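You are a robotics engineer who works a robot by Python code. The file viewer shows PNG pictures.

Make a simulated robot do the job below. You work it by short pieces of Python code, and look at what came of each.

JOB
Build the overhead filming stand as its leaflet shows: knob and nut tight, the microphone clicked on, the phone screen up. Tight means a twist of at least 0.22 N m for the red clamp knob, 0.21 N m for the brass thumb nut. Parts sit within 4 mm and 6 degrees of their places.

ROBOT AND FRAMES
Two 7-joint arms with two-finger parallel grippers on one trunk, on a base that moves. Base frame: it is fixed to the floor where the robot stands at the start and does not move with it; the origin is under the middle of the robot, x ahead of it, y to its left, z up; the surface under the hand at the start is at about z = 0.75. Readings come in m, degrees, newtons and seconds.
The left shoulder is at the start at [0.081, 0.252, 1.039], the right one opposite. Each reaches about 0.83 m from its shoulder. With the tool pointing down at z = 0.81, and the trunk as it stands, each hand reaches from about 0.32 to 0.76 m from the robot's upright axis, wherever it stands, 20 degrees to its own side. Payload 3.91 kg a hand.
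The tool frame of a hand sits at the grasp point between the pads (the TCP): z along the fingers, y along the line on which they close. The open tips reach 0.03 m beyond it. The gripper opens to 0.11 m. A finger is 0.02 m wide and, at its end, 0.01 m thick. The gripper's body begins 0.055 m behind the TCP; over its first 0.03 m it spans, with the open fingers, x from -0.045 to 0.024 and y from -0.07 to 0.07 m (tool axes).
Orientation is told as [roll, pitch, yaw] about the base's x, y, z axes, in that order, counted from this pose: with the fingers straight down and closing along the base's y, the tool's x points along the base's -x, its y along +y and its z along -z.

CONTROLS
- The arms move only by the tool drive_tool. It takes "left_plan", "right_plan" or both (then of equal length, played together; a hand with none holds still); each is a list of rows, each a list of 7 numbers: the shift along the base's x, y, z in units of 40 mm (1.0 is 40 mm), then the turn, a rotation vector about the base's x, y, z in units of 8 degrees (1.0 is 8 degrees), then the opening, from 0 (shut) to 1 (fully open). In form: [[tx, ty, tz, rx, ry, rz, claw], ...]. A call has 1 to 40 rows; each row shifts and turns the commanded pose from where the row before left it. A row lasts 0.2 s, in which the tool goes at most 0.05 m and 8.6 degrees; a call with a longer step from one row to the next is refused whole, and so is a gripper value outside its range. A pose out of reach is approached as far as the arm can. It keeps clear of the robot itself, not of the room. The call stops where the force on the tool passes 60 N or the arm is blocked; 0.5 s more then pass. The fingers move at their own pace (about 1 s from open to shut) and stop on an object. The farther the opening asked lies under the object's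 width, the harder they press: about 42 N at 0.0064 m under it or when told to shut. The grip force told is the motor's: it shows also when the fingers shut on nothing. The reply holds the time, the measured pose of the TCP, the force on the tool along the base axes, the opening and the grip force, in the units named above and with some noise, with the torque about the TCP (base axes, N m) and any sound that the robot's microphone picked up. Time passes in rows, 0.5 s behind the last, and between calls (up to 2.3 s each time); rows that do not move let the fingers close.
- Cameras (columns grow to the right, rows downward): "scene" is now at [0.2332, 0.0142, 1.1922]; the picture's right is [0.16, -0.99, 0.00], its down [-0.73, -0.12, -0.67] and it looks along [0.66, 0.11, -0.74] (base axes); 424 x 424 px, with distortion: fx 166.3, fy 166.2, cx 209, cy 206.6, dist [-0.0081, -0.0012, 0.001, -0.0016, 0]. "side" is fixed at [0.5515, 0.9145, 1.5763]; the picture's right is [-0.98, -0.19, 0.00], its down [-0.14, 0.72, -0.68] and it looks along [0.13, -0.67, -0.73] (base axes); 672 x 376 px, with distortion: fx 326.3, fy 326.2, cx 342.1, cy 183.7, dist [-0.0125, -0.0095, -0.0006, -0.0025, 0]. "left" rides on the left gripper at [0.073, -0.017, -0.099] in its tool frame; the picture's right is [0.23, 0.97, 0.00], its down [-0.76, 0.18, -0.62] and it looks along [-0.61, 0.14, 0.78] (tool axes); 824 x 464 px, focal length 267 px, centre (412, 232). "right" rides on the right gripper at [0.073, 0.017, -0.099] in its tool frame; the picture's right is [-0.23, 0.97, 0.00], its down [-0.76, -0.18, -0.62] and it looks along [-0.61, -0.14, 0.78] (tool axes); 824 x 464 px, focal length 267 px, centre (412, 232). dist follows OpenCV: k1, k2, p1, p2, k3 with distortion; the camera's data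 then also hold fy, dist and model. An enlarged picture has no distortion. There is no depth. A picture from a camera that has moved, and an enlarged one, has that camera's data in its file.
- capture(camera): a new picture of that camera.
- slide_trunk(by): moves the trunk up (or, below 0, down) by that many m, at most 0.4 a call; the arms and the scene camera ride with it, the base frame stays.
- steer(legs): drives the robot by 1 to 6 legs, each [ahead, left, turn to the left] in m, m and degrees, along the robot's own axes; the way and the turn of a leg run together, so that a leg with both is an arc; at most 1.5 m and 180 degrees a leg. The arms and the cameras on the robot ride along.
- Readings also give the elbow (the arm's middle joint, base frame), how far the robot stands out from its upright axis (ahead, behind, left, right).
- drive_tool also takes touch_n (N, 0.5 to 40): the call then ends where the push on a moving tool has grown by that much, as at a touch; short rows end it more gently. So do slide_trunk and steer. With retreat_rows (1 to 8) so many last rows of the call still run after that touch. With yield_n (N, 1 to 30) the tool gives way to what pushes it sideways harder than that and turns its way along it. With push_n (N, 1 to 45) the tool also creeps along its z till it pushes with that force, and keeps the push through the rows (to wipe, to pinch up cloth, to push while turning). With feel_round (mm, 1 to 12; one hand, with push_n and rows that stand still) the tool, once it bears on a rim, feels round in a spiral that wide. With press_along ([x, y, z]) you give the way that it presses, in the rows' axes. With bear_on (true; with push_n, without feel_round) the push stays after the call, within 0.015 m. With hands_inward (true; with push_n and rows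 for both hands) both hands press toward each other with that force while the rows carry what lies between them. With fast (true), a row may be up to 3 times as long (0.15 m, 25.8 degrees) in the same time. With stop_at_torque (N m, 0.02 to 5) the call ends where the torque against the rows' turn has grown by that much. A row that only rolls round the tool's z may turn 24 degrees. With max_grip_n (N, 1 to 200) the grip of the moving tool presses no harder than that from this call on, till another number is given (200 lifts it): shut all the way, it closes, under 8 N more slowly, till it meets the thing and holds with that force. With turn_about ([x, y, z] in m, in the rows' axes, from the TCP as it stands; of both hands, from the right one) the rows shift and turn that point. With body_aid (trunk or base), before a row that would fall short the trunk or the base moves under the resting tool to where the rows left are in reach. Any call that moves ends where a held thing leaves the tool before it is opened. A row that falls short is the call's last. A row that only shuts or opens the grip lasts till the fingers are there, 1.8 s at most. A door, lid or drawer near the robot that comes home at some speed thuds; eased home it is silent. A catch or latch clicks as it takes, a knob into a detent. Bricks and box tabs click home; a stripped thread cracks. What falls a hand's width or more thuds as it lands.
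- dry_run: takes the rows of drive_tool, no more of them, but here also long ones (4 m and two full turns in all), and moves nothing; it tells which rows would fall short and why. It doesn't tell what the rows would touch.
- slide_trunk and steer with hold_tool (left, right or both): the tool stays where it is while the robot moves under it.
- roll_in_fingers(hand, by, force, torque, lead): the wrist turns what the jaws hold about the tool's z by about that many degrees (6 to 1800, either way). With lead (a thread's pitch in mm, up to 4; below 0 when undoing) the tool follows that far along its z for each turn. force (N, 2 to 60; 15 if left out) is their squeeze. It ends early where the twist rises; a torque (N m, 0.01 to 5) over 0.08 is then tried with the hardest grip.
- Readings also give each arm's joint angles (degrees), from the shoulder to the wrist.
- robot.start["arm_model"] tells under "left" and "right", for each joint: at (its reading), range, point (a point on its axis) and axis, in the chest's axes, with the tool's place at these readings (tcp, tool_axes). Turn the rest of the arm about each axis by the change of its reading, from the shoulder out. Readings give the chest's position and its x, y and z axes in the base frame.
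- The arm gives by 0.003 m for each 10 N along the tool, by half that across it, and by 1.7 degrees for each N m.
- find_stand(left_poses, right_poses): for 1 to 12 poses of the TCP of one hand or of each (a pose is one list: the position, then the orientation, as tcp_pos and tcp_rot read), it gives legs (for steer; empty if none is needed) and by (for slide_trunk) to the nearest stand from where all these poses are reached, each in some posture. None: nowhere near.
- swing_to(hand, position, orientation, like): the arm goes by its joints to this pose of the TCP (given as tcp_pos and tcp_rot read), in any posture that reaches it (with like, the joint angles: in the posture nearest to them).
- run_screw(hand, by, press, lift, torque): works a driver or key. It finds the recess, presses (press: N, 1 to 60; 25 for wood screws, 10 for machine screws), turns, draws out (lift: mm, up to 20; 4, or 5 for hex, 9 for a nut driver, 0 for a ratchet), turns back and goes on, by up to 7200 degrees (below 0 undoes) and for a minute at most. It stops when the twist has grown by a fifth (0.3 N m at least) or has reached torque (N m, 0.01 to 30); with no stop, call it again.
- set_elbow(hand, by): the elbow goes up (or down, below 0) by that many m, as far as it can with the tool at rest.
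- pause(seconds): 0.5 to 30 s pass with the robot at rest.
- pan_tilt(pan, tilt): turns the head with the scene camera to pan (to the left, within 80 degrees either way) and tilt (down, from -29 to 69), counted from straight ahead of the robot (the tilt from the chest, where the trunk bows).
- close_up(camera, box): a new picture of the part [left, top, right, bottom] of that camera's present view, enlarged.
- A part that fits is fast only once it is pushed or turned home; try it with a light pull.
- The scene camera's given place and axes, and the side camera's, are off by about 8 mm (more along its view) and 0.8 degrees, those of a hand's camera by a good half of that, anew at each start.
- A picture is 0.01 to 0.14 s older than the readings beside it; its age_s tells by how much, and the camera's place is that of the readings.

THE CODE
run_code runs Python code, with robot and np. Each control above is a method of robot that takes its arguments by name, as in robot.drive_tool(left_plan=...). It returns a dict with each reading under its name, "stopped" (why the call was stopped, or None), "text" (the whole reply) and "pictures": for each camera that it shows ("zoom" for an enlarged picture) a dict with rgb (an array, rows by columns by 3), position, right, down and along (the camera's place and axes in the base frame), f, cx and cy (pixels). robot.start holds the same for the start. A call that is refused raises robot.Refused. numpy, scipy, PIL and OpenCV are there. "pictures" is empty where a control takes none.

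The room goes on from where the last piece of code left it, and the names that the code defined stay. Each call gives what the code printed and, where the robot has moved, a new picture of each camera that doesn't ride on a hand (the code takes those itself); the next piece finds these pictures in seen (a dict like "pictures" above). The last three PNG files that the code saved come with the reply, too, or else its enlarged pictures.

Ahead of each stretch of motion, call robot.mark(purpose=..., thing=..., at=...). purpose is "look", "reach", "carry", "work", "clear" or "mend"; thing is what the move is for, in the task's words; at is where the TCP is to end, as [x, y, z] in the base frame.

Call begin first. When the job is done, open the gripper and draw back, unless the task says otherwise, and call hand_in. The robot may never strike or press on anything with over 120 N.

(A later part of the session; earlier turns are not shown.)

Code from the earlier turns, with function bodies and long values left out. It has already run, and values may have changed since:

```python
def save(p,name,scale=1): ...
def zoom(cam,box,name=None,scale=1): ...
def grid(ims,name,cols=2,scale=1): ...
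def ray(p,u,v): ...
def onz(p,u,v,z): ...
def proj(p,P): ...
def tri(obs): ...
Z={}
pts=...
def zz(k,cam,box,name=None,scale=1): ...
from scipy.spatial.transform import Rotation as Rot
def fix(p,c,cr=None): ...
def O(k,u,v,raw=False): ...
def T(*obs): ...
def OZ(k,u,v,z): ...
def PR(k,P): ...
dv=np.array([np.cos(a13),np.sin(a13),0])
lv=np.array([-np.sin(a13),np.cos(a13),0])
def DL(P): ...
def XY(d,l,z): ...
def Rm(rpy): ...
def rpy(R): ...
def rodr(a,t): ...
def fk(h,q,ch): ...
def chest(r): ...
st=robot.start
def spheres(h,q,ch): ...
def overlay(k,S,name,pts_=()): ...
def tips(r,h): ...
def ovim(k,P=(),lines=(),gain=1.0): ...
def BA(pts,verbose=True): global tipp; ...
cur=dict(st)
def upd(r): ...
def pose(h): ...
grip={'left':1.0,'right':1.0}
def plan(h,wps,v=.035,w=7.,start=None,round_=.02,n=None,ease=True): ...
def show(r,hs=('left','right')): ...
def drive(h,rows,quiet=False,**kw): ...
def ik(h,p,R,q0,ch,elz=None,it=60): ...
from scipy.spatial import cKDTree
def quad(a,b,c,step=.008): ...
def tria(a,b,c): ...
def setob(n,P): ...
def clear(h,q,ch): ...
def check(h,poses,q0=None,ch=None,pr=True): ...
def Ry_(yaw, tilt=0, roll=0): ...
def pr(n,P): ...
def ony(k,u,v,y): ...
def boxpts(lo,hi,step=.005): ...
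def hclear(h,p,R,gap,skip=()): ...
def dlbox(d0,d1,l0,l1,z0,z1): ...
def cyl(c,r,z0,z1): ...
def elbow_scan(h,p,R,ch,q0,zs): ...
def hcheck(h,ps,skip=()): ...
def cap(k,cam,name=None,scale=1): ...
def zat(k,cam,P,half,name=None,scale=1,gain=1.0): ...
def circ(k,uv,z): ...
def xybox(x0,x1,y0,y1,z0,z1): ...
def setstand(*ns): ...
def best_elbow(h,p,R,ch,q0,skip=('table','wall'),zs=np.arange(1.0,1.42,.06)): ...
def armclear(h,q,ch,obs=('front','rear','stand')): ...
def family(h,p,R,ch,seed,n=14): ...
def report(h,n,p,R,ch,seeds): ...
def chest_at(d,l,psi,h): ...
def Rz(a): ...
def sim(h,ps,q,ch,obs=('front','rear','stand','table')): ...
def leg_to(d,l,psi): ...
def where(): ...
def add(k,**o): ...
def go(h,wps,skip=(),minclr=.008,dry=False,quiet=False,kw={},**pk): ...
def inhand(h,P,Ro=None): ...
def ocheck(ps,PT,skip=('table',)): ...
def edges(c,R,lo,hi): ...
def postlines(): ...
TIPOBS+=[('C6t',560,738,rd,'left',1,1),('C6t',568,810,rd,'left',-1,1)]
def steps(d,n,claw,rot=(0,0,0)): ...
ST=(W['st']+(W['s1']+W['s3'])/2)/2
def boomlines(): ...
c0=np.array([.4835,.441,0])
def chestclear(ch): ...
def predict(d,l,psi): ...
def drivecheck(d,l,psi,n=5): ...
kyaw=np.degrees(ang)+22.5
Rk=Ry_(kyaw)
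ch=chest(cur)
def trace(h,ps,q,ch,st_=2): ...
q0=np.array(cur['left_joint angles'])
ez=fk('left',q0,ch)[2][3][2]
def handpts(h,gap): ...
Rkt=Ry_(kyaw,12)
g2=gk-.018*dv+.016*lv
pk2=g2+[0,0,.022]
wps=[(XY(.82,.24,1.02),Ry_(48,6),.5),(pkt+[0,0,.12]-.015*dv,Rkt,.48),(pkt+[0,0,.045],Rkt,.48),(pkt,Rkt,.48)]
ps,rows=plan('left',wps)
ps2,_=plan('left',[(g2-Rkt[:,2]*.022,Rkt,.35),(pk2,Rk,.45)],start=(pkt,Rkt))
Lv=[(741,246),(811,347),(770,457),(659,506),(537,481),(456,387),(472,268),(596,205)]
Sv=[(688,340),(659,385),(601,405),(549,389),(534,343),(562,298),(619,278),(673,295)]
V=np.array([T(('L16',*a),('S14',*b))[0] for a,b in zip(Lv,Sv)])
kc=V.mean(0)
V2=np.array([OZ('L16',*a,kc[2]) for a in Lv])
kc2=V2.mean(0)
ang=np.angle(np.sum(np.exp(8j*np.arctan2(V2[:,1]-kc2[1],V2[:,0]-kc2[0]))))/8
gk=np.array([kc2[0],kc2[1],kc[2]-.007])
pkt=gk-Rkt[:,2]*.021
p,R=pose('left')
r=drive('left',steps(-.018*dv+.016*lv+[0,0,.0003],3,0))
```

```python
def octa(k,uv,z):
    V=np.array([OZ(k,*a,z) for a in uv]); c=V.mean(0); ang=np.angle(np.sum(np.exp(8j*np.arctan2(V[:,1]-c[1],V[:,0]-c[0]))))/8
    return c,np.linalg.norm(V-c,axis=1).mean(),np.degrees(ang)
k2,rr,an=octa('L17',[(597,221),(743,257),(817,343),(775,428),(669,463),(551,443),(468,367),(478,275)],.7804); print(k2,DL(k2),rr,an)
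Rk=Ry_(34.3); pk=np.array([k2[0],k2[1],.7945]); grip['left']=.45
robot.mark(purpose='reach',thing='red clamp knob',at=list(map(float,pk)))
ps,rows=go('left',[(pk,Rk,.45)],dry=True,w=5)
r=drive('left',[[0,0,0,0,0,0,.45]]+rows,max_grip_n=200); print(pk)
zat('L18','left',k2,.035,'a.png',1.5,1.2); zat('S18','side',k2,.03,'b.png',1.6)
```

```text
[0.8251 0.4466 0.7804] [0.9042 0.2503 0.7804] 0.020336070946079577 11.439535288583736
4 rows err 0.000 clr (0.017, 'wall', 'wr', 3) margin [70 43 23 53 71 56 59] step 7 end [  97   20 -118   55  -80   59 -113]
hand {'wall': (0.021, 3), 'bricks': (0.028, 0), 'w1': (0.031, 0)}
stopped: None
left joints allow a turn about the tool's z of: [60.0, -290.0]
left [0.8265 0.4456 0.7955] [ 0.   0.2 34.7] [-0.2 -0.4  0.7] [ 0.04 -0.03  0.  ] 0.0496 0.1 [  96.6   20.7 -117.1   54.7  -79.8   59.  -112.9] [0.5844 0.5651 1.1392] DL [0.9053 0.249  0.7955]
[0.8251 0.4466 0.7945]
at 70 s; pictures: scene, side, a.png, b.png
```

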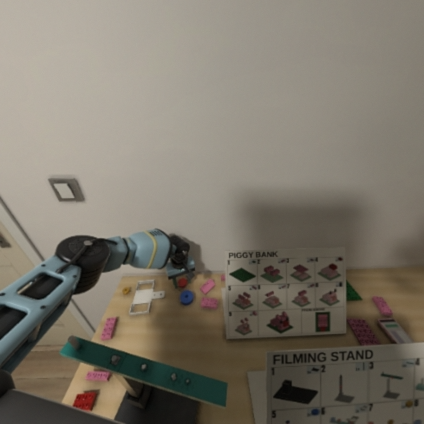

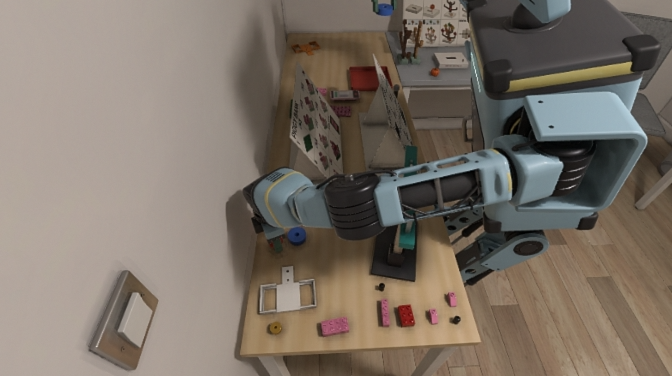

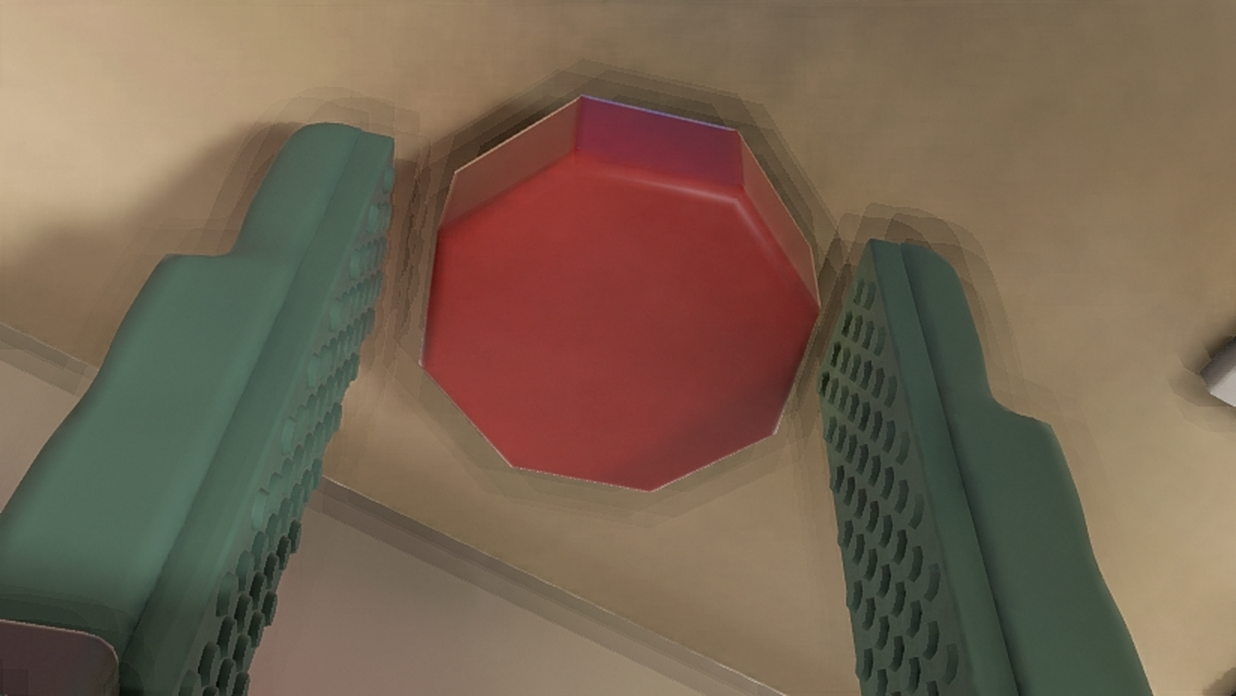

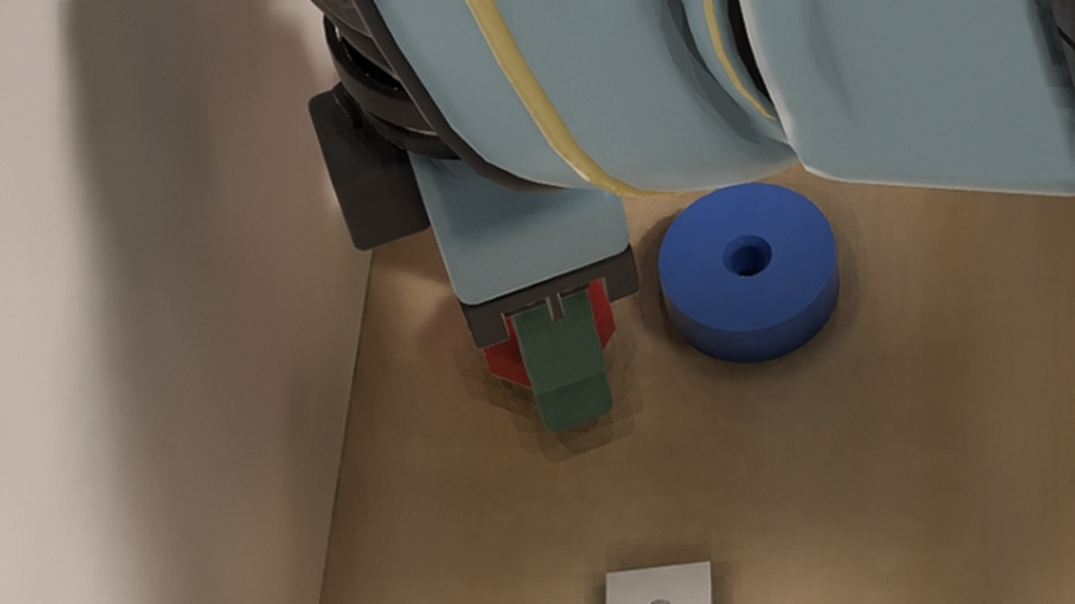

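```python
HE={}
for h,c in(('left','L'),('right','R')):
    pc=st['pictures'][h]; Rc=np.stack([pc['right'],pc['down'],pc['along']],1); U,_,Vt=np.linalg.svd(Rc); Rc=U@Vt
    Rt=Rm(st[h+'_tcp_rot']); HE[c]=(Rt.T@(pc['position']-np.array(st[h+'_tcp_pos'])),Rt.T@Rc)
def toolat(k):
    pc=Z[k]; Rc=np.stack([pc['right'],pc['down'],pc['along']],1); U,_,Vt=np.linalg.svd(Rc); Rc=U@Vt
    Rt=Rc@HE[k[0]][1].T; return pc['position']-Rt@HE[k[0]][0],Rt
def intool(k,P):
    p,R=toolat(k); return R.T@(P-p)
print(toolat('L18')[0],rpy(toolat('L18')[1]),pose('left')[0])
k3,rr,an=octa('L18',[(576,163),(740,200),(821,311),(775,434),(651,491),(512,466),(421,364),(439,232)],.7804); print(k3,rr,an,intool('L18',k3))
for k in('L7','L9','L10','L11','L13','L16','L17'): print(k,toolat(k)[0])
```

```text
[0.8259 0.4467 0.7943] [-0.1559  0.3323 34.7466] [0.8265 0.4456 0.7955]
[0.8246 0.4455 0.7804] 0.020160798839269762 11.655960607202525 [ 0.0017 -0.0002  0.0139]
L7 [0.6304 0.4684 0.7837]
L9 [0.4826 0.4213 1.0639]
L10 [0.4829 0.4227 1.0464]
L11 [0.4824 0.4236 1.0319]
L13 [0.4835 0.4229 1.0316]
L16 [0.8443 0.4291 0.8384]
L17 [0.8216 0.4447 0.7937]
at 70 s; pictures: none, as the robot has not moved
```

```python
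r=robot.capture(camera='left'); print([k for k in r]); print(r['text'])
Z['Lx']=r['pictures']['left']; print(toolat('Lx')[0],rpy(toolat('Lx')[1]),Z['Lx']['age_s'])
r=robot.dry_run(left_plan=[[0,0,0,0,0,0,.45]]); print(list(r))
```

```text
['stopped', 'text', 'taken', 'pictures']
taken
[0.8259 0.4467 0.7943] [-0.1559  0.3323 34.7466] 0.023
['stopped', 'text', 'every row is in reach', 'pictures']
at 70 s; pictures: scene, side
```

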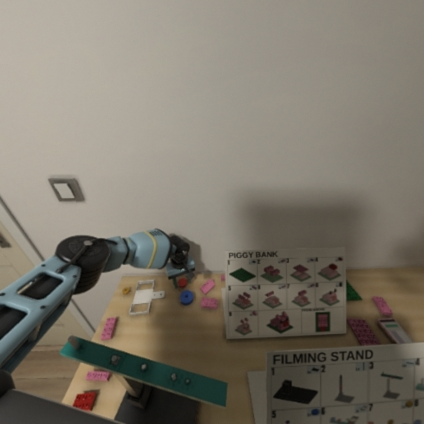

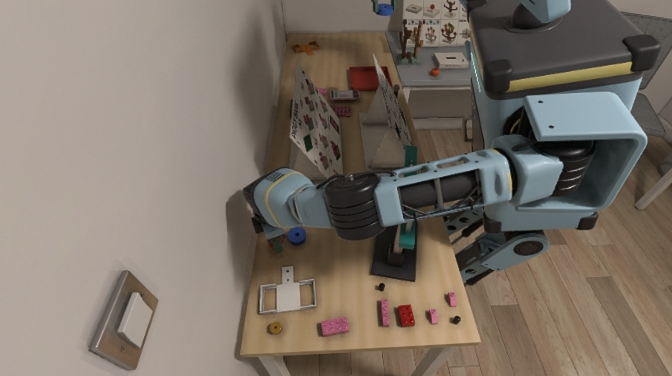

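```python
Z['L0']=st['pictures']['left']; Z['R0']=st['pictures']['right']
pairs={'L':[('L0',(0.3948,0.2825,1.079),(0,0,0)),('L3',(0.6219,0.1903,0.7876),(0.4,22,103.2)),('L4p',(0.5849,0.3857,0.7889),(0.4,21.8,103)),('L5p',(0.6098,0.2658,0.7849),(0.1,0.2,103.1)),('L6',(0.6323,0.4671,0.7838),(-0.2,0.3,105)),('L7',(0.6319,0.4663,0.7842),(-0.3,0.3,105)),('L9',(0.4832,0.4205,1.0649),(-0.1,-0.2,90.2)),('L10',(0.4831,0.4217,1.0482),(-0.1,-0.2,90.2)),('L11',(0.4839,0.4214,1.0337),(-.2,-.2,90.2)),('L13',(0.484,0.4218,1.0337),(-.3,-.1,90.2)),('L16',(0.8444,0.4276,0.8382),(-0.1,-12.1,34.7)),('L17',(0.8206,0.443,0.794),(.1,-12,34.5)),('L18',(0.8265,0.4456,0.7955),(0,.2,34.7))],
'R':[('R0',(0.4977,0.0042,1.0386),(0,0,0)),('R1',(0.6251,-0.3598,0.8671),(.1,14.7,-13.9)),('R2w',(0.6152,-0.3441,0.7863),(-.2,15.2,-14)),('R3w',(0.6152,-0.3439,0.7864),(-.2,15.2,-14))]}
cap('Rx','right'); pairs['R'].append(('Rx',cur['right_tcp_pos'],cur['right_tcp_rot']))
for c in 'LR':
    ts=[];Rs=[]
    for k,p_,o_ in pairs[c]:
        pc=Z[k]; Rc=np.stack([pc['right'],pc['down'],pc['along']],1); U,_,Vt=np.linalg.svd(Rc); Rc=U@Vt
        Rt=Rm(o_); ts.append(Rt.T@(pc['position']-np.array(p_))); Rs.append(Rt.T@Rc)
    Rmn=Rot.from_matrix(Rs).mean(); print(c,(np.array(ts)*1000).round(1).T,np.mean(ts,0),np.degrees((Rot.from_matrix(Rs)*Rmn.inv()).as_rotvec()).round(2).T,Rmn.as_matrix().T)
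```

```text
L [[ 74.7  75.1  71.9  74.4  72.7  72.7  73.8  73.9  72.6  73.7  74.   73.
   74.3]
 [-17.8 -17.3 -16.8 -17.2 -16.5 -16.9 -17.  -17.5 -16.4 -17.3 -16.8 -17.3
  -16.3]
 [-99.9 -97.6 -98.7 -98.9 -99.2 -99.1 -99.  -97.9 -98.  -97.7 -99.8 -99.2
  -98.9]] [ 0.0736 -0.017  -0.0988] [[ 0.02 -0.06 -0.03  0.14 -0.01 -0.01  0.09  0.04 -0.04 -0.02 -0.24 -0.06
   0.18]
 [ 0.06 -0.13  0.12 -0.05 -0.16 -0.15  0.13 -0.05 -0.03  0.01  0.01  0.04
   0.19]
 [-0.02  0.03 -0.09 -0.04  0.08  0.04  0.04  0.04  0.    0.1   0.05 -0.17
  -0.06]] [[ 0.2267  0.974   0.    ]
 [-0.7614  0.1772 -0.6236]
 [-0.6073  0.1413  0.7818]]
R [[  73.1   76.9   74.7   74.6   73.3]
 [  17.9   17.7   18.2   18.2   17.2]
 [ -98.2  -98.4  -99.3  -99.2 -100.5]] [ 0.0745  0.0178 -0.0991] [[ 0.03  0.12 -0.07 -0.06 -0.01]
 [-0.1   0.13 -0.03 -0.02  0.02]
 [ 0.05  0.02 -0.12 -0.14  0.19]] [[-0.2264  0.974   0.0007]
 [-0.7618 -0.1767 -0.6233]
 [-0.607  -0.1416  0.782 ]]
at 70 s; pictures: none, as the robot has not moved
```

```python
for c,s in(('L',1),('R',-1)):
    Rc=np.array([[s*.2267,.974,0],[-.7615,s*.1772,-.6235],[-.6072,s*.1414,.7818]]).T; U,_,Vt=np.linalg.svd(Rc); HE[c]=(np.array([.0734,-s*.0171,-.0989]),U@Vt)
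def pose(h):
    k=h[0].upper()+'_now'; Z[k]=robot.capture(camera=h)['pictures'][h]; return toolat(k)
def rdof(k,h,gap): p,R=toolat(k); return {h+'_tcp_pos':p,h+'_tcp_rot':rpy(R),h+'_finger_gap':gap}
st2={**rdof('L0','left',.11),**rdof('R0','right',.11)}
TIPOBS=[(k,u,v,st2,h,sx,s) for k,u,v,rd_,h,sx,s in TIPOBS if k!='C6t']
TIPOBS+=[('L18',393,138,rdof('L18','left',.0496),'left',1,-1),('L18',871,239,rdof('L18','left',.0496),'left',1,1),('L6',437,20,rdof('L6','left',.046),'left',1,-1),('L6',922,128,rdof('L6','left',.046),'left',1,1),
 ('R2w',317,293,rdof('R2w','right',.068),'right',1,-1),('R2w',895,168,rdof('R2w','right',.068),'right',1,1)]
for i,(a,b) in enumerate(zip(Lv,Sv)):
    if i%2==0: pts['kv%d'%i]=[('L16',*a),('S14',*b)]
pts['st2']=[('L10',640,326),('S10',677,378)]
pts['sw1']=[('C15',207,362),('S15',517,464)]
add('S18',w=(747,255))
W=BA(pts,False)
for n in ('A','C','so1','so2','so4','p1','stud','micpin','h1','h3','ae1','lf1','w','w2','st','st2','kv0','ch1','ch2','nut','michead','pdot'): print(n,W[n],max(T(*pts[n])[1]))
zk=np.mean([W['kv%d'%i][2] for i in(0,2,4,6)])
k3,rr,an=octa('L18',[(576,163),(740,200),(821,311),(775,434),(651,491),(512,466),(421,364),(439,232)],zk); print(k3,rr,an,intool('L18',k3))
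```

```text
cost 98.63502805159453 465 tip [-0.2767  1.0122 -0.6563]
L [ 6.9646 -2.1858  5.8838] [ 0.0737 -0.0996 -0.0586]
R [ 1.3003 -2.2818 -5.6776] [0.2197 0.368  0.4118]
S [ 2.3803  0.0914 -1.2826] [-0.464   0.3746 -0.0982]
C [ -5.2526  -3.997  -24.7946] [ 0.1635 -0.2704  0.2823]
A [0.4247 0.2914 0.7628] 0.0014
C [0.5423 0.4904 0.7631] 0.0003
so1 [0.4641 0.4226 0.8252] 0.0014
so2 [0.4642 0.4597 0.8241] 0.0006
so4 [0.502  0.4227 0.8242] 0.0008
p1 [0.6106 0.1932 0.7739] 0.0004
stud [0.6581 0.3708 0.7801] 0.0006
micpin [0.6431 0.4267 0.7785] 0.0005
h1 [0.6225 0.4763 0.7671] 0.0008
h3 [0.6332 0.4936 0.767 ] 0.0012
ae1 [0.669  0.2729 0.7659] 0.0013
lf1 [0.5931 0.1645 0.7534] 0.0007
w [0.7725 0.4108 0.7697] 0.0003
w2 [ 0.6105 -0.3405  0.7701] 0.0008
st [0.4832 0.4414 1.0263] 0.0002
st2 [0.483  0.4407 1.026 ] 0.0
kv0 [0.8269 0.4284 0.7811] 0.0002
ch1 [0.7682 0.5235 0.7562] 0.0004
ch2 [0.7602 0.5482 0.7562] 0.0003
nut [0.7504 0.6755 0.7673] 0.0001
michead [ 0.5414 -0.379   0.8108] 0.0009
pdot [ 0.7164 -0.3559  0.772 ] 0.0001
[0.8247 0.4452 0.7806] 0.020302871966894245 11.673363919950983 [0.0004 0.0002 0.0147]
at 70 s; pictures: none, as the robot has not moved
```

```python
r=drive('left',[[0,0,0,0,0,0,0.0]])
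zat('L19','left',k3,.035,'a.png',1.2,1.2)
hc=robot.capture(camera='scene')['pictures']['scene']; ch=chest(cur)
camC=ch[1].T@(hc['position']-ch[0]); RhC=ch[1].T@np.stack([hc['along'],-hc['right'],-hc['down']],1); print(camC,cur['head pan, tilt'],hc['along'])
headP=camC+boxpts(np.array([-.09,-.195,-.05]),np.array([0,.195,.23]),.015)@RhC.T
bodyT=cKDTree(np.r_[headP,boxpts(np.array([-.12,-.185,-.3]),np.array([.125,.185,.11]),.015)])
def selfclear(h,q,ch):
    S=[s for s in spheres(h,q,ch)][2:]; C=(np.array([s[0] for s in S])-ch[0])@ch[1]; d=bodyT.query(C)[0]-np.array([s[1] for s in S]); return round(float(d.min()),3),S[int(d.argmin())][2]
print(selfclear('left',np.array(cur['left_joint angles']),ch),selfclear('right',np.array(cur['right_joint angles']),ch))
setstand('base','post','boom','knob')
pinxy=c0+[0,.083,0]
for s in [(.17,.25,10),(.15,.28,10),(.15,.25,20),(.18,.22,25),(.14,.30,0)]:
    chs,f,Rr=predict(*s); print(s,chestclear(chs))
    for h,n,p,R,sd in (('left','knob',c0+[0,0,1.058],Ry_(90),[110,28,-75,110,-85,100,-10]),('right','w-100',pinxy+[0,0,1.07]-Ry_(-100,-15)[:,2]*.026,Ry_(-100,-15),[110,20,-80,80,-80,100,0]),
        ('right','w-130',pinxy+[0,0,1.07]-Ry_(-130,-15)[:,2]*.026,Ry_(-130,-15),[110,20,-80,80,-80,100,0])):
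        F=family(h,p,R,chs,sd,n=8); print('  ',n,[(round(fk(h,q,chs)[2][3][2],2),int(armclear(h,q,chs)*1000),int(selfclear(h,q,chs)[0]*1000)) for q in F[::2]],F[len(F)//2].round() if F else '')
```

```text
stopped: None
left joints allow a turn about the tool's z of: [60.0, -290.0]
left [0.8265 0.446  0.7952] [ 0.1  0.3 34.7] [-1.6  0.  -0.5] [0.   0.01 0.01] 0.0399 41.2 [  96.6   20.7 -117.    54.6  -79.8   59.  -113. ] [0.5844 0.5651 1.1392] DL [0.9054 0.2494 0.7952]
[0.0878 0.017  0.2276] [10.1, 30.1] [ 0.8485  0.1705 -0.5009]
(0.071, 'up') (0.17, 'up')
(0.17, 0.25, 10) {'stand': 0.193, 'front': 0.205, 'table': 0.185}
   knob [(np.float64(1.45), 155, -5), (np.float64(1.41), 156, 12), (np.float64(1.34), 157, 32), (np.float64(1.25), 125, 49), (np.float64(1.16), 92, 50)] [ 132.   11. -111.  101.  -68.   70.  -31.]
   w-100 [(np.float64(1.46), 182, -49), (np.float64(1.44), 182, -20), (np.float64(1.4), 182, 8), (np.float64(1.32), 182, 26), (np.float64(1.24), 147, 38), (np.float64(1.15), 68, 33)] [ 128.    8. -102.   96.  -78.   66.   29.]
   w-130 [(np.float64(1.46), 182, -46), (np.float64(1.45), 182, -43), (np.float64(1.41), 182, -1), (np.float64(1.34), 182, 14), (np.float64(1.25), 157, 29), (np.float64(1.16), 78, 28)] [ 139.    1. -113.   96.  -72.   60.   61.]
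(0.15, 0.28, 10) {'stand': 0.208, 'front': 0.229, 'table': 0.199}
   knob [(np.float64(1.43), 155, -19), (np.float64(1.4), 156, -5), (np.float64(1.34), 157, 16), (np.float64(1.25), 126, 35), (np.float64(1.17), 94, 38)] [ 131.    5. -112.   93.  -66.   71.  -33.]
   w-100 [(np.float64(1.45), 182, -33), (np.float64(1.42), 182, 15), (np.float64(1.36), 182, 31), (np.float64(1.28), 170, 47), (np.float64(1.19), 104, 49), (np.float64(1.11), 24, 36)] [ 127.   13. -102.   98.  -78.   67.   26.]
   w-130 [(np.float64(1.46), 182, -50), (np.float64(1.44), 182, 1), (np.float64(1.38), 182, 19), (np.float64(1.29), 173, 37), (np.float64(1.2), 118, 43)] [ 131.   10. -105.   99.  -82.   69.   61.]
(0.15, 0.25, 20) {'stand': 0.182, 'front': 0.201, 'table': 0.178}
   knob [(np.float64(1.42), 154, -32), (np.float64(1.39), 155, -25), (np.float64(1.33), 156, -4), (np.float64(1.25), 131, 16), (np.float64(1.17), 99, 22)] [ 131.   -3. -111.   86.  -64.   71.  -43.]
   w-100 [(np.float64(1.46), 182, -6), (np.float64(1.43), 182, 33), (np.float64(1.36), 182, 51), (np.float64(1.28), 170, 65), (np.float64(1.19), 105, 66), (np.float64(1.11), 29, 51)] [ 128.   20. -103.  103.  -81.   68.   34.]
   w-130 [(np.float64(1.47), 182, -43), (np.float64(1.44), 182, 21), (np.float64(1.38), 182, 38), (np.float64(1.29), 172, 55), (np.float64(1.2), 121, 59)] [ 131.   16. -106.  103.  -84.   71.   68.]
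(0.18, 0.22, 25) {'stand': 0.143, 'front': 0.16, 'table': 0.145}
   knob [(np.float64(1.43), 154, -27), (np.float64(1.4), 155, -20), (np.float64(1.34), 156, -1), (np.float64(1.26), 131, 19), (np.float64(1.17), 99, 24)] [ 132.   -1. -110.   92.  -65.   70.  -44.]
   w-100 [(np.float64(1.47), 182, -10), (np.float64(1.43), 182, 34), (np.float64(1.37), 182, 51), (np.float64(1.28), 172, 65), (np.float64(1.19), 119, 66)] [ 129.   21. -103.  107.  -82.   68.   43.]
   w-130 [(np.float64(1.48), 182, -46), (np.float64(1.45), 182, 19), (np.float64(1.38), 182, 37), (np.float64(1.3), 174, 54), (np.float64(1.2), 136, 58)] [ 132.   16. -106.  106.  -84.   72.   76.]
(0.14, 0.3, 0) {'stand': 0.249, 'front': 0.267, 'table': 0.232}
   knob [(np.float64(1.44), 155, -1), (np.float64(1.4), 157, 18), (np.float64(1.34), 155, 40), (np.float64(1.25), 123, 56), (np.float64(1.16), 90, 56)] [ 131.   13. -112.   99.  -69.   71.  -25.]
   w-100 [(np.float64(1.44), 182, -49), (np.float64(1.43), 182, -16), (np.float64(1.38), 182, -2), (np.float64(1.32), 182, 17), (np.float64(1.23), 151, 29), (np.float64(1.15), 67, 25)] [ 126.    4. -101.   88.  -75.   67.   15.]
   w-130 [(np.float64(1.45), 182, -51), (np.float64(1.42), 182, -15), (np.float64(1.37), 182, -4), (np.float64(1.29), 174, 16), (np.float64(1.2), 119, 24), (np.float64(1.12), 42, 15)] [ 130.    1. -104.   90.  -79.   68.   50.]
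at 71 s; pictures: scene, side, a.png
```

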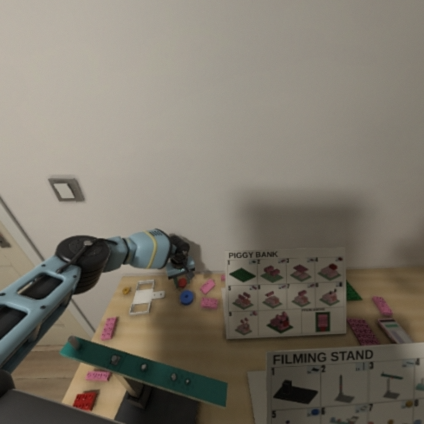

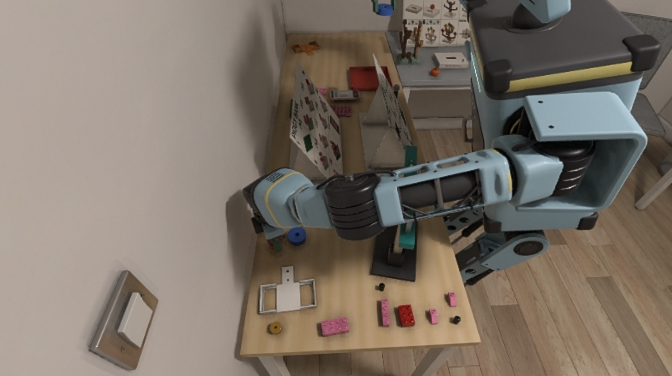

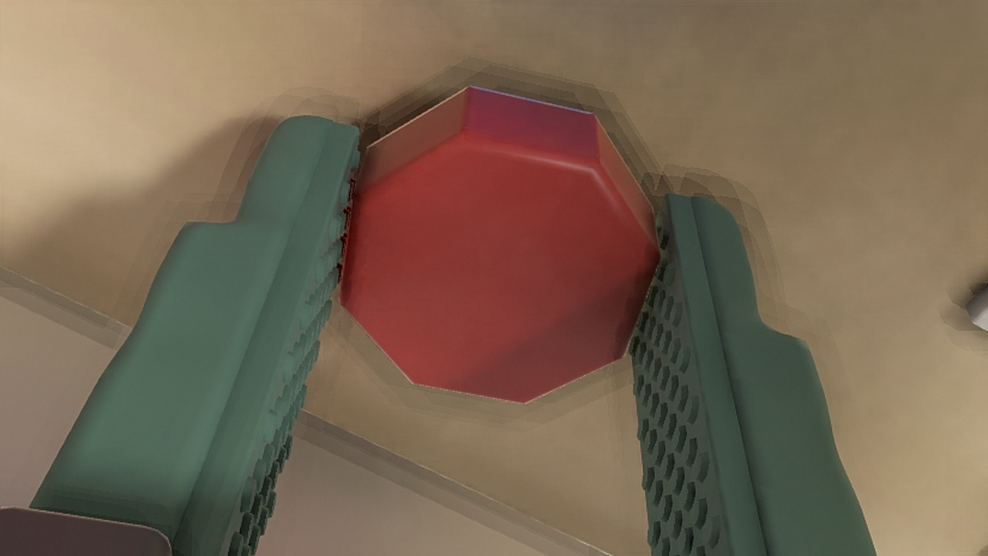

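```python
k4,rr,an=octa('L19',[(463,133),(596,162),(660,252),(623,358),(525,403),(411,383),(340,301),(354,190)],zk); knobT=intool('L19',k4); print(knobT,rr)
setstand('base','post','boom')
WST=(.17,.25,10)
chs,f,Rr=predict(*WST); x,y,hd=cur['robot x, y, heading']
finv=lambda P: np.array([x,y,0])+Rr.T@(np.array(P)-XY(WST[0],WST[1],0))
hov=finv(c0+[0.02,0.03,1.135]); print(DL(hov))
p,R=pose('left')
wps=[(p+[0,0,.07]-.01*dv,Rz(5)@R,0),(XY(.84,.25,1.0),Ry_(75),0),(XY(.77,.19,1.11),Ry_(120),0),(hov,Ry_(165),0)]
ps,rows=go('left',wps,dry=True,w=7.5); trace('left',ps,np.array(cur['left_joint angles']),ch,4)
Q,s=sim('left',ps,np.array(cur['left_joint angles']),ch); print([selfclear('left',q,ch) for q in Q[::3]],selfclear('left',Q[-1],ch)); print(robot.dry_run(left_plan=rows)['text'])
```

```text
[ 0.0008 -0.0002  0.0144] 0.020539135978913815
[0.721  0.0843 1.135 ]
21 rows err 0.000 clr (0.017, 'wall', 'wr', 0) margin [27 34 29 43 84 38 61] step 10 end [ 143   11 -116   95  -55   73   53]
hand {'wall': (0.022, 0), 'bricks': (0.054, 0), 'w1': (0.026, 0)}
0 z0.808 {'stand': (0.056, 'up'), 'wall': (0.017, 'wr'), 'rear': (0.104, 'cam')} elb [0.699 0.426 1.149] [  98   22 -117   57  -80   60 -111]
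4 z0.924 {'stand': (0.12, 'up'), 'wall': (0.041, 'body'), 'rear': (0.085, 'cam')} elb [0.696 0.476 1.232] [ 114   30 -118   80  -80   66  -80]
8 z1.022 {'stand': (0.154, 'up'), 'wall': (0.078, 'body'), 'rear': (0.12, 'cam')} elb [0.68  0.497 1.295] [ 126   34 -117   94  -75   73  -43]
12 z1.092 {'stand': (0.178, 'up'), 'wall': (0.125, 'body'), 'rear': (0.172, 'cam')} elb [0.668 0.48  1.344] [ 136   30 -116  100  -68   76   -7]
16 z1.122 {'stand': (0.186, 'up'), 'wall': (0.148, 'cam'), 'rear': (0.191, 'body')} elb [0.662 0.429 1.377] [ 140   21 -115   99  -61   75   27]
20 z1.135 {'stand': (0.192, 'up'), 'wall': (0.158, 'cam'), 'rear': (0.206, 'body')} elb [0.651 0.376 1.397] [ 143   11 -116   95  -55   73   53]
[(0.073, 'up'), (0.086, 'up'), (0.095, 'up'), (0.093, 'up'), (0.085, 'up'), (0.067, 'up'), (0.044, 'up')] (0.034, 'up')
every row is in reach
at 71 s; pictures: scene, side
```

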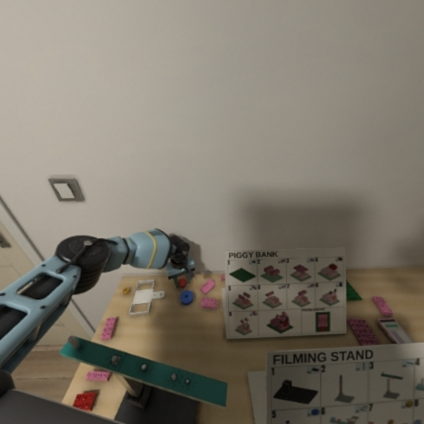

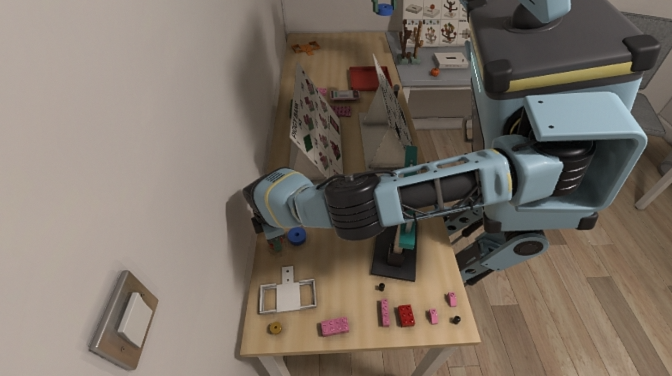

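```python
robot.mark(purpose='carry',thing='red clamp knob',at=[.4835,.441,1.068])
r=drive('left',rows)
drivecheck(*WST)
r=upd(robot.steer(legs=[leg_to(*WST)])); show(r); where()
zat('C20','scene',ST,.06,'a.png',2.2); zat('S20','side',ST,.05,'b.png',1.6); zat('L20','left',ST,.04,'c.png',1.4)
```

```text
stopped: None
left joints allow a turn about the tool's z of: [230.0, -140.0]
left [0.6848 0.2437 1.1349] [  0.1  -0.4 164.8] [ 0.2 -0.8 -0.3] [-0.03  0.01  0.02] 0.0399 41.4 [ 144.6   11.4 -116.8   94.6  -53.1   72.5   52.1] [0.5492 0.5109 1.3997] DL [0.722  0.084  1.1349]
{'chest-table': 0.08, 'lefthand-stand': 0.052}
stopped: None
left [0.5018 0.4709 1.1344] [   0.2   -0.4 -173.7] [ 0.7 -0.2  0.1] [0.03 0.02 0.03] 0.0399 41.0 [ 144.5   11.4 -116.8   94.7  -53.1   72.5   52. ] [0.2766 0.6706 1.4011] DL [0.5946 0.3465 1.1344]
right [0.6045 0.0389 1.2169] [  0.2  15.  -36.1] [ 1.2  0.2 -2.7] [0.02 0.01 0.02] 0.053 42.3 [133.2  75.6 -87.2 101.9 -60.7 114.8 -84.7] [ 0.4495 -0.1892  1.2623] DL [ 0.5978 -0.0976  1.2169]
robot DL [0.1658 0.2503] psi 9.850000000000001 chest [0.1226, 0.2863, 1.2186] [-0.468, 0.047]
at 78 s; pictures: scene, side, a.png, b.png, c.png
```

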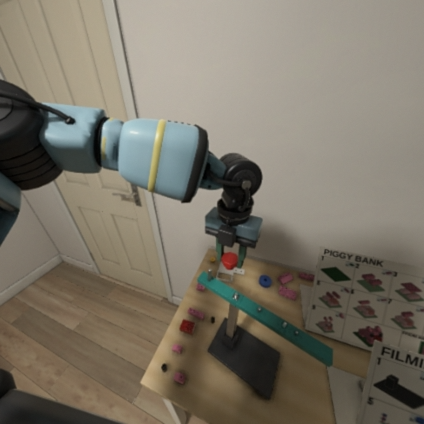

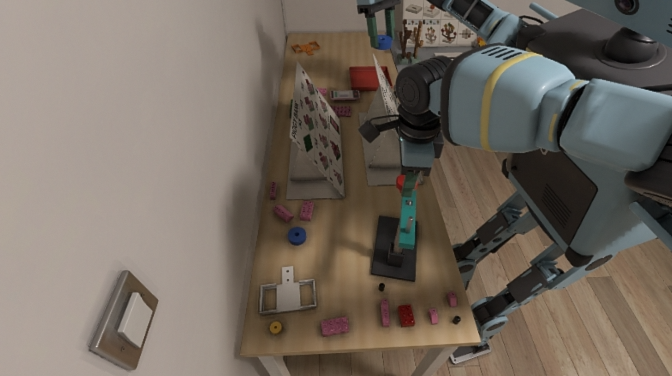

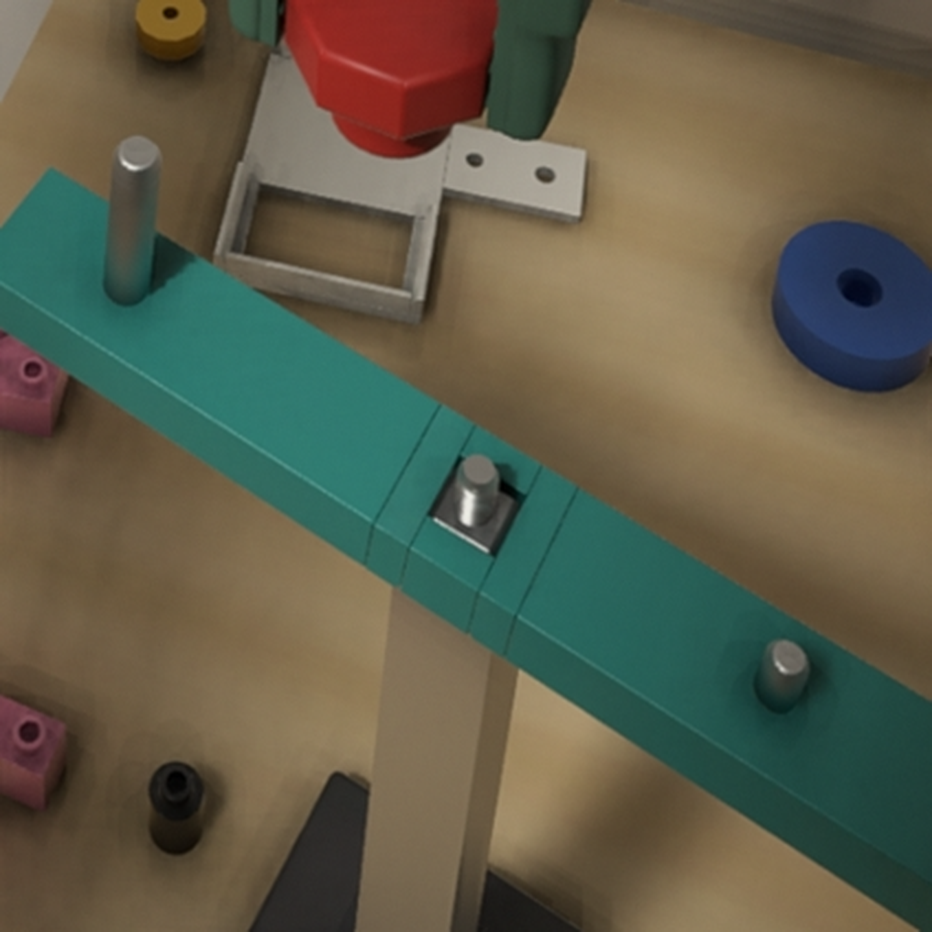

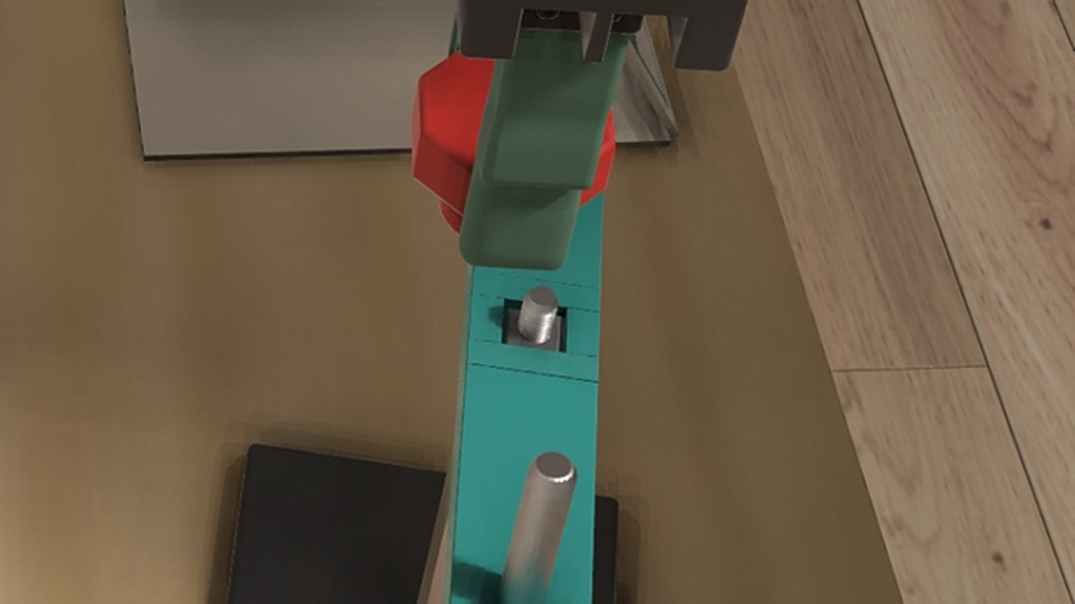

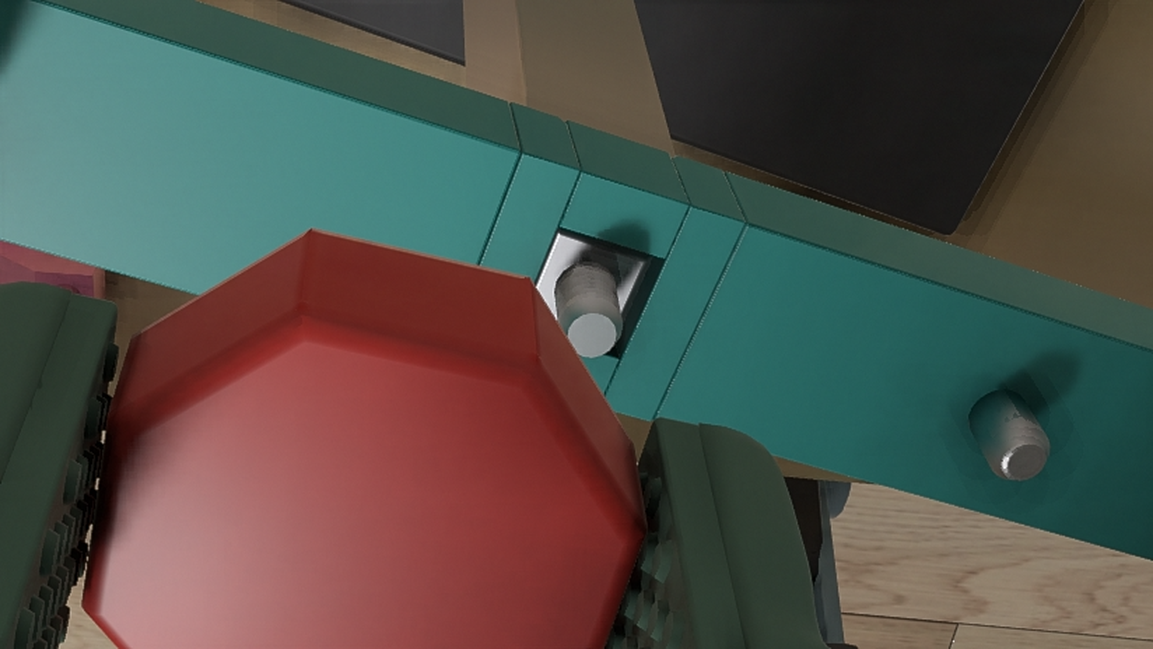

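```python
S3=T(('C20',479,467),('S20',540,297),('L20',593,335)); print(S3,OZ('L20',593,335,S3[0][2])); STp=(S3[0]+OZ('L20',593,335,S3[0][2]))/2
print('tall',T(('C20',138,151),('S20',553,464)),'mic',T(('C20',789,655),('L20',1024,462)))
Rh=Ry_(276); kb=knobT+[0,0,.0295]; ph=STp+[0,0,.004]-Rh@kb
p,R=pose('left')
r=go('left',[((p+ph)/2*[1,1,0]+[0,0,1.11],Ry_(231),0),(ph,Rh,0)],w=8.,v=.03); print(ph,pose('left')[0])
def ringl(c,r): return [[c+[r*np.cos(a),r*np.sin(a),0] for a in np.linspace(0,6.29,30)]]
p,R=pose('left'); L_=ringl(p+R@kb,.011)+ringl(STp,.003)
zat('C21','scene',STp,.03,None,2.2); save(ovim('C21',lines=L_,gain=1.3),'a.png'); zat('S21','side',STp,.03,None,1.6); save(ovim('S21',lines=L_),'b.png')
```

```text
(array([0.4838, 0.4397, 1.0264]), [0.0002, 0.0003, 0.0003]) [0.484  0.4398 1.0264]
tall (array([0.4835, 0.5173, 1.0656]), [0.0, 0.0]) mic (array([0.4841, 0.3784, 1.0223]), [0.0002, 0.0002])
13 rows err 0.000 clr (0.339, 'wall', 'wr', 7) margin [ 16  21  13  43 111  43  35] step 8 end [ 154   -2 -134  101  -38   51  137]
hand {'stand': (0.02, 12)}
stopped: None
left joints allow a turn about the tool's z of: [330.0, -50.0]
left [0.4827 0.4389 1.0746] [  0.   -0.1 -84.2] [-0.3  0.6 -0.2] [ 0.02 -0.01  0.03] 0.0399 41.6 [ 150.     1.8 -128.8  101.1  -45.8   55.3  142.4] [0.2851 0.6185 1.4221] DL [0.5688 0.3196 1.0746]
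[0.4842 0.4389 1.0743] [0.4828 0.4381 1.0741]
at 81 s; pictures: scene, side, a.png, b.png
```

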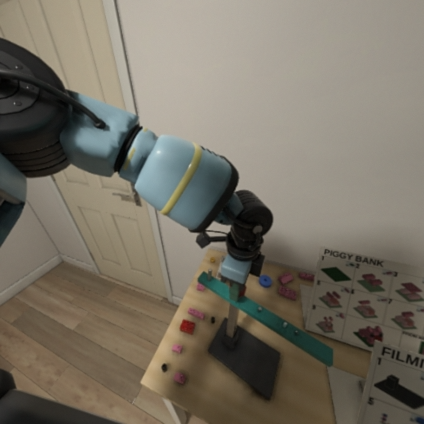

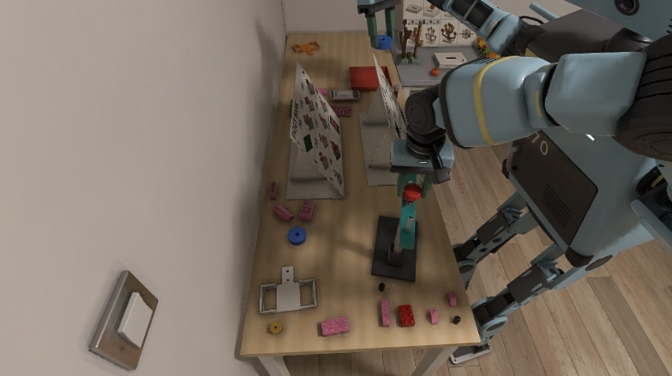

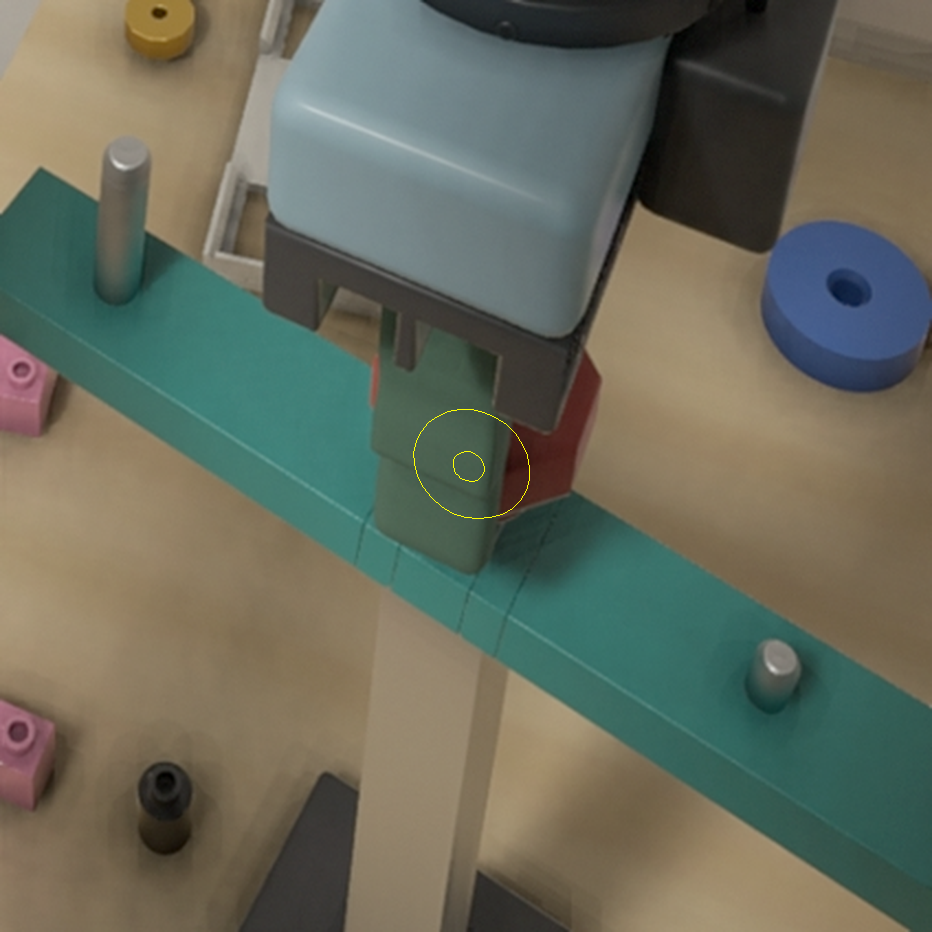

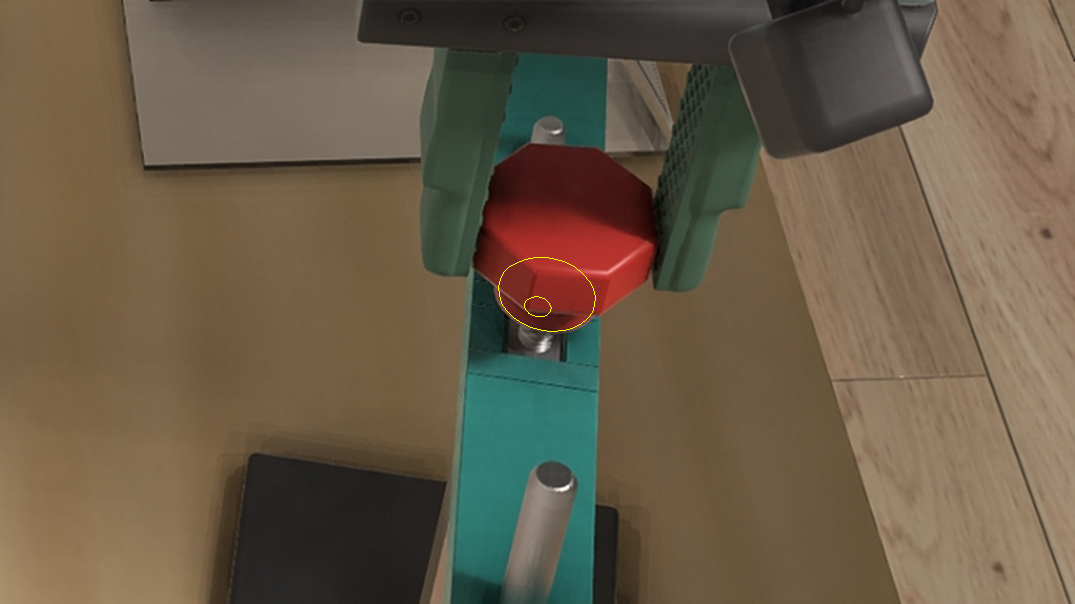

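```python
r=drive('left',steps([.001,.0008,-.001],1,0)+steps([0,0,-.014],7,0),touch_n=4)
p,R=pose('left'); print(p,'knob bottom',p+R@kb,'stud',STp)
L_=ringl(p+R@kb,.011)+ringl(STp,.003)
zat('S22','side',STp,.03,None,1.6); save(ovim('S22',gain=1.3),'b.png')
```

```text
stopped: stopped in row 7 (left hand): the force on the tool changed by as much as was asked; the commanded pose now lies on the row's line, as far along as the tool got
left joints allow a turn about the tool's z of: [330.0, -50.0] | stopped in row 7 (left hand): the force on the tool changed by as much as was asked; the commanded pose now lies on the row's line, as far along as the tool got
left [0.4841 0.4388 1.0651] [  0.    0.  -84.1] [0.7 0.3 0.6] [0.03 0.04 0.  ] 0.0399 41.7 [ 149.     1.3 -129.6  101.   -46.5   54.3  142.7] [0.2908 0.6144 1.4163] DL [0.5701 0.3192 1.0651]
[0.4825 0.4384 1.0644] knob bottom [0.4822 0.4393 1.0206] stud [0.4839 0.4397 1.0264]
at 83 s; pictures: scene, side, b.png
```

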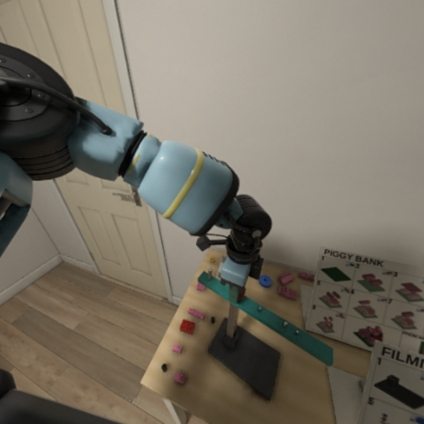

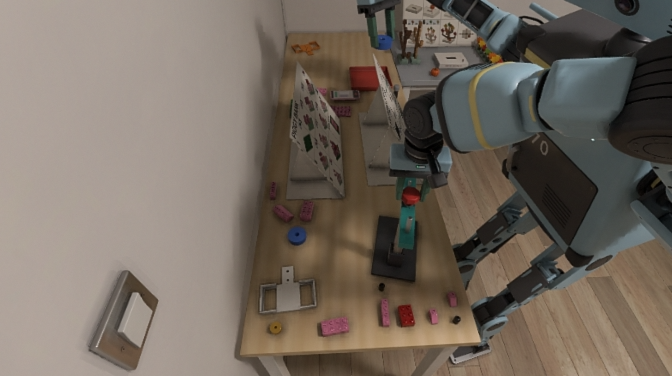

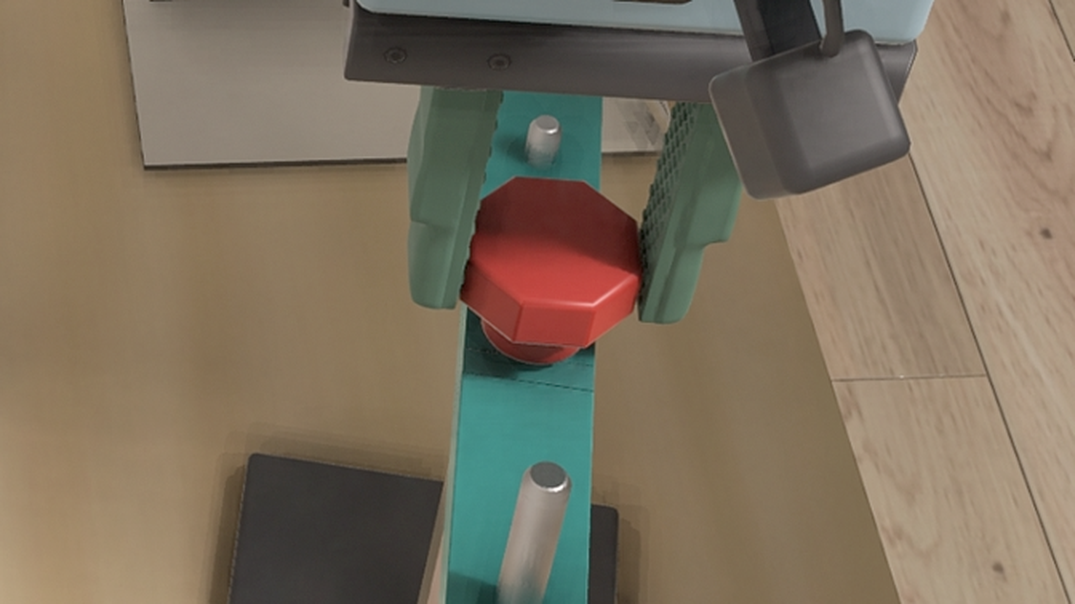

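```python
robot.mark(purpose='work',thing='red clamp knob',at=[.484,.4395,1.058])
z0=cur['left_tcp_pos'][2]
rows=steps([0,0,0],2,0)+steps([0,0,0],1,0,(0,0,-8))+steps([0,0,0],17,0,(0,0,-17*17))
r=drive('left',rows,push_n=6,stop_at_torque=.15)
print('dz',cur['left_tcp_pos'][2]-z0,pose('left')[0])
zat('S23','side',STp,.03,None,1.6); save(ovim('S23',gain=1.3),'b.png')
```

```text
stopped: None
left joints allow a turn about the tool's z of: [30.0, -340.0]
left [0.4837 0.4402 1.064 ] [  0.4   0.2 -20.6] [-1.   1.4  4.6] [0.23 0.14 0.03] 0.0399 41.5 [ 117.9   13.9  -94.3  101.1  -80.8   86.6 -136.9] [0.32   0.6989 1.2677] DL [0.57   0.3206 1.064 ]
dz -0.0010999999999998789 [0.4846 0.4394 1.0632]
at 88 s; pictures: scene, side, b.png
```

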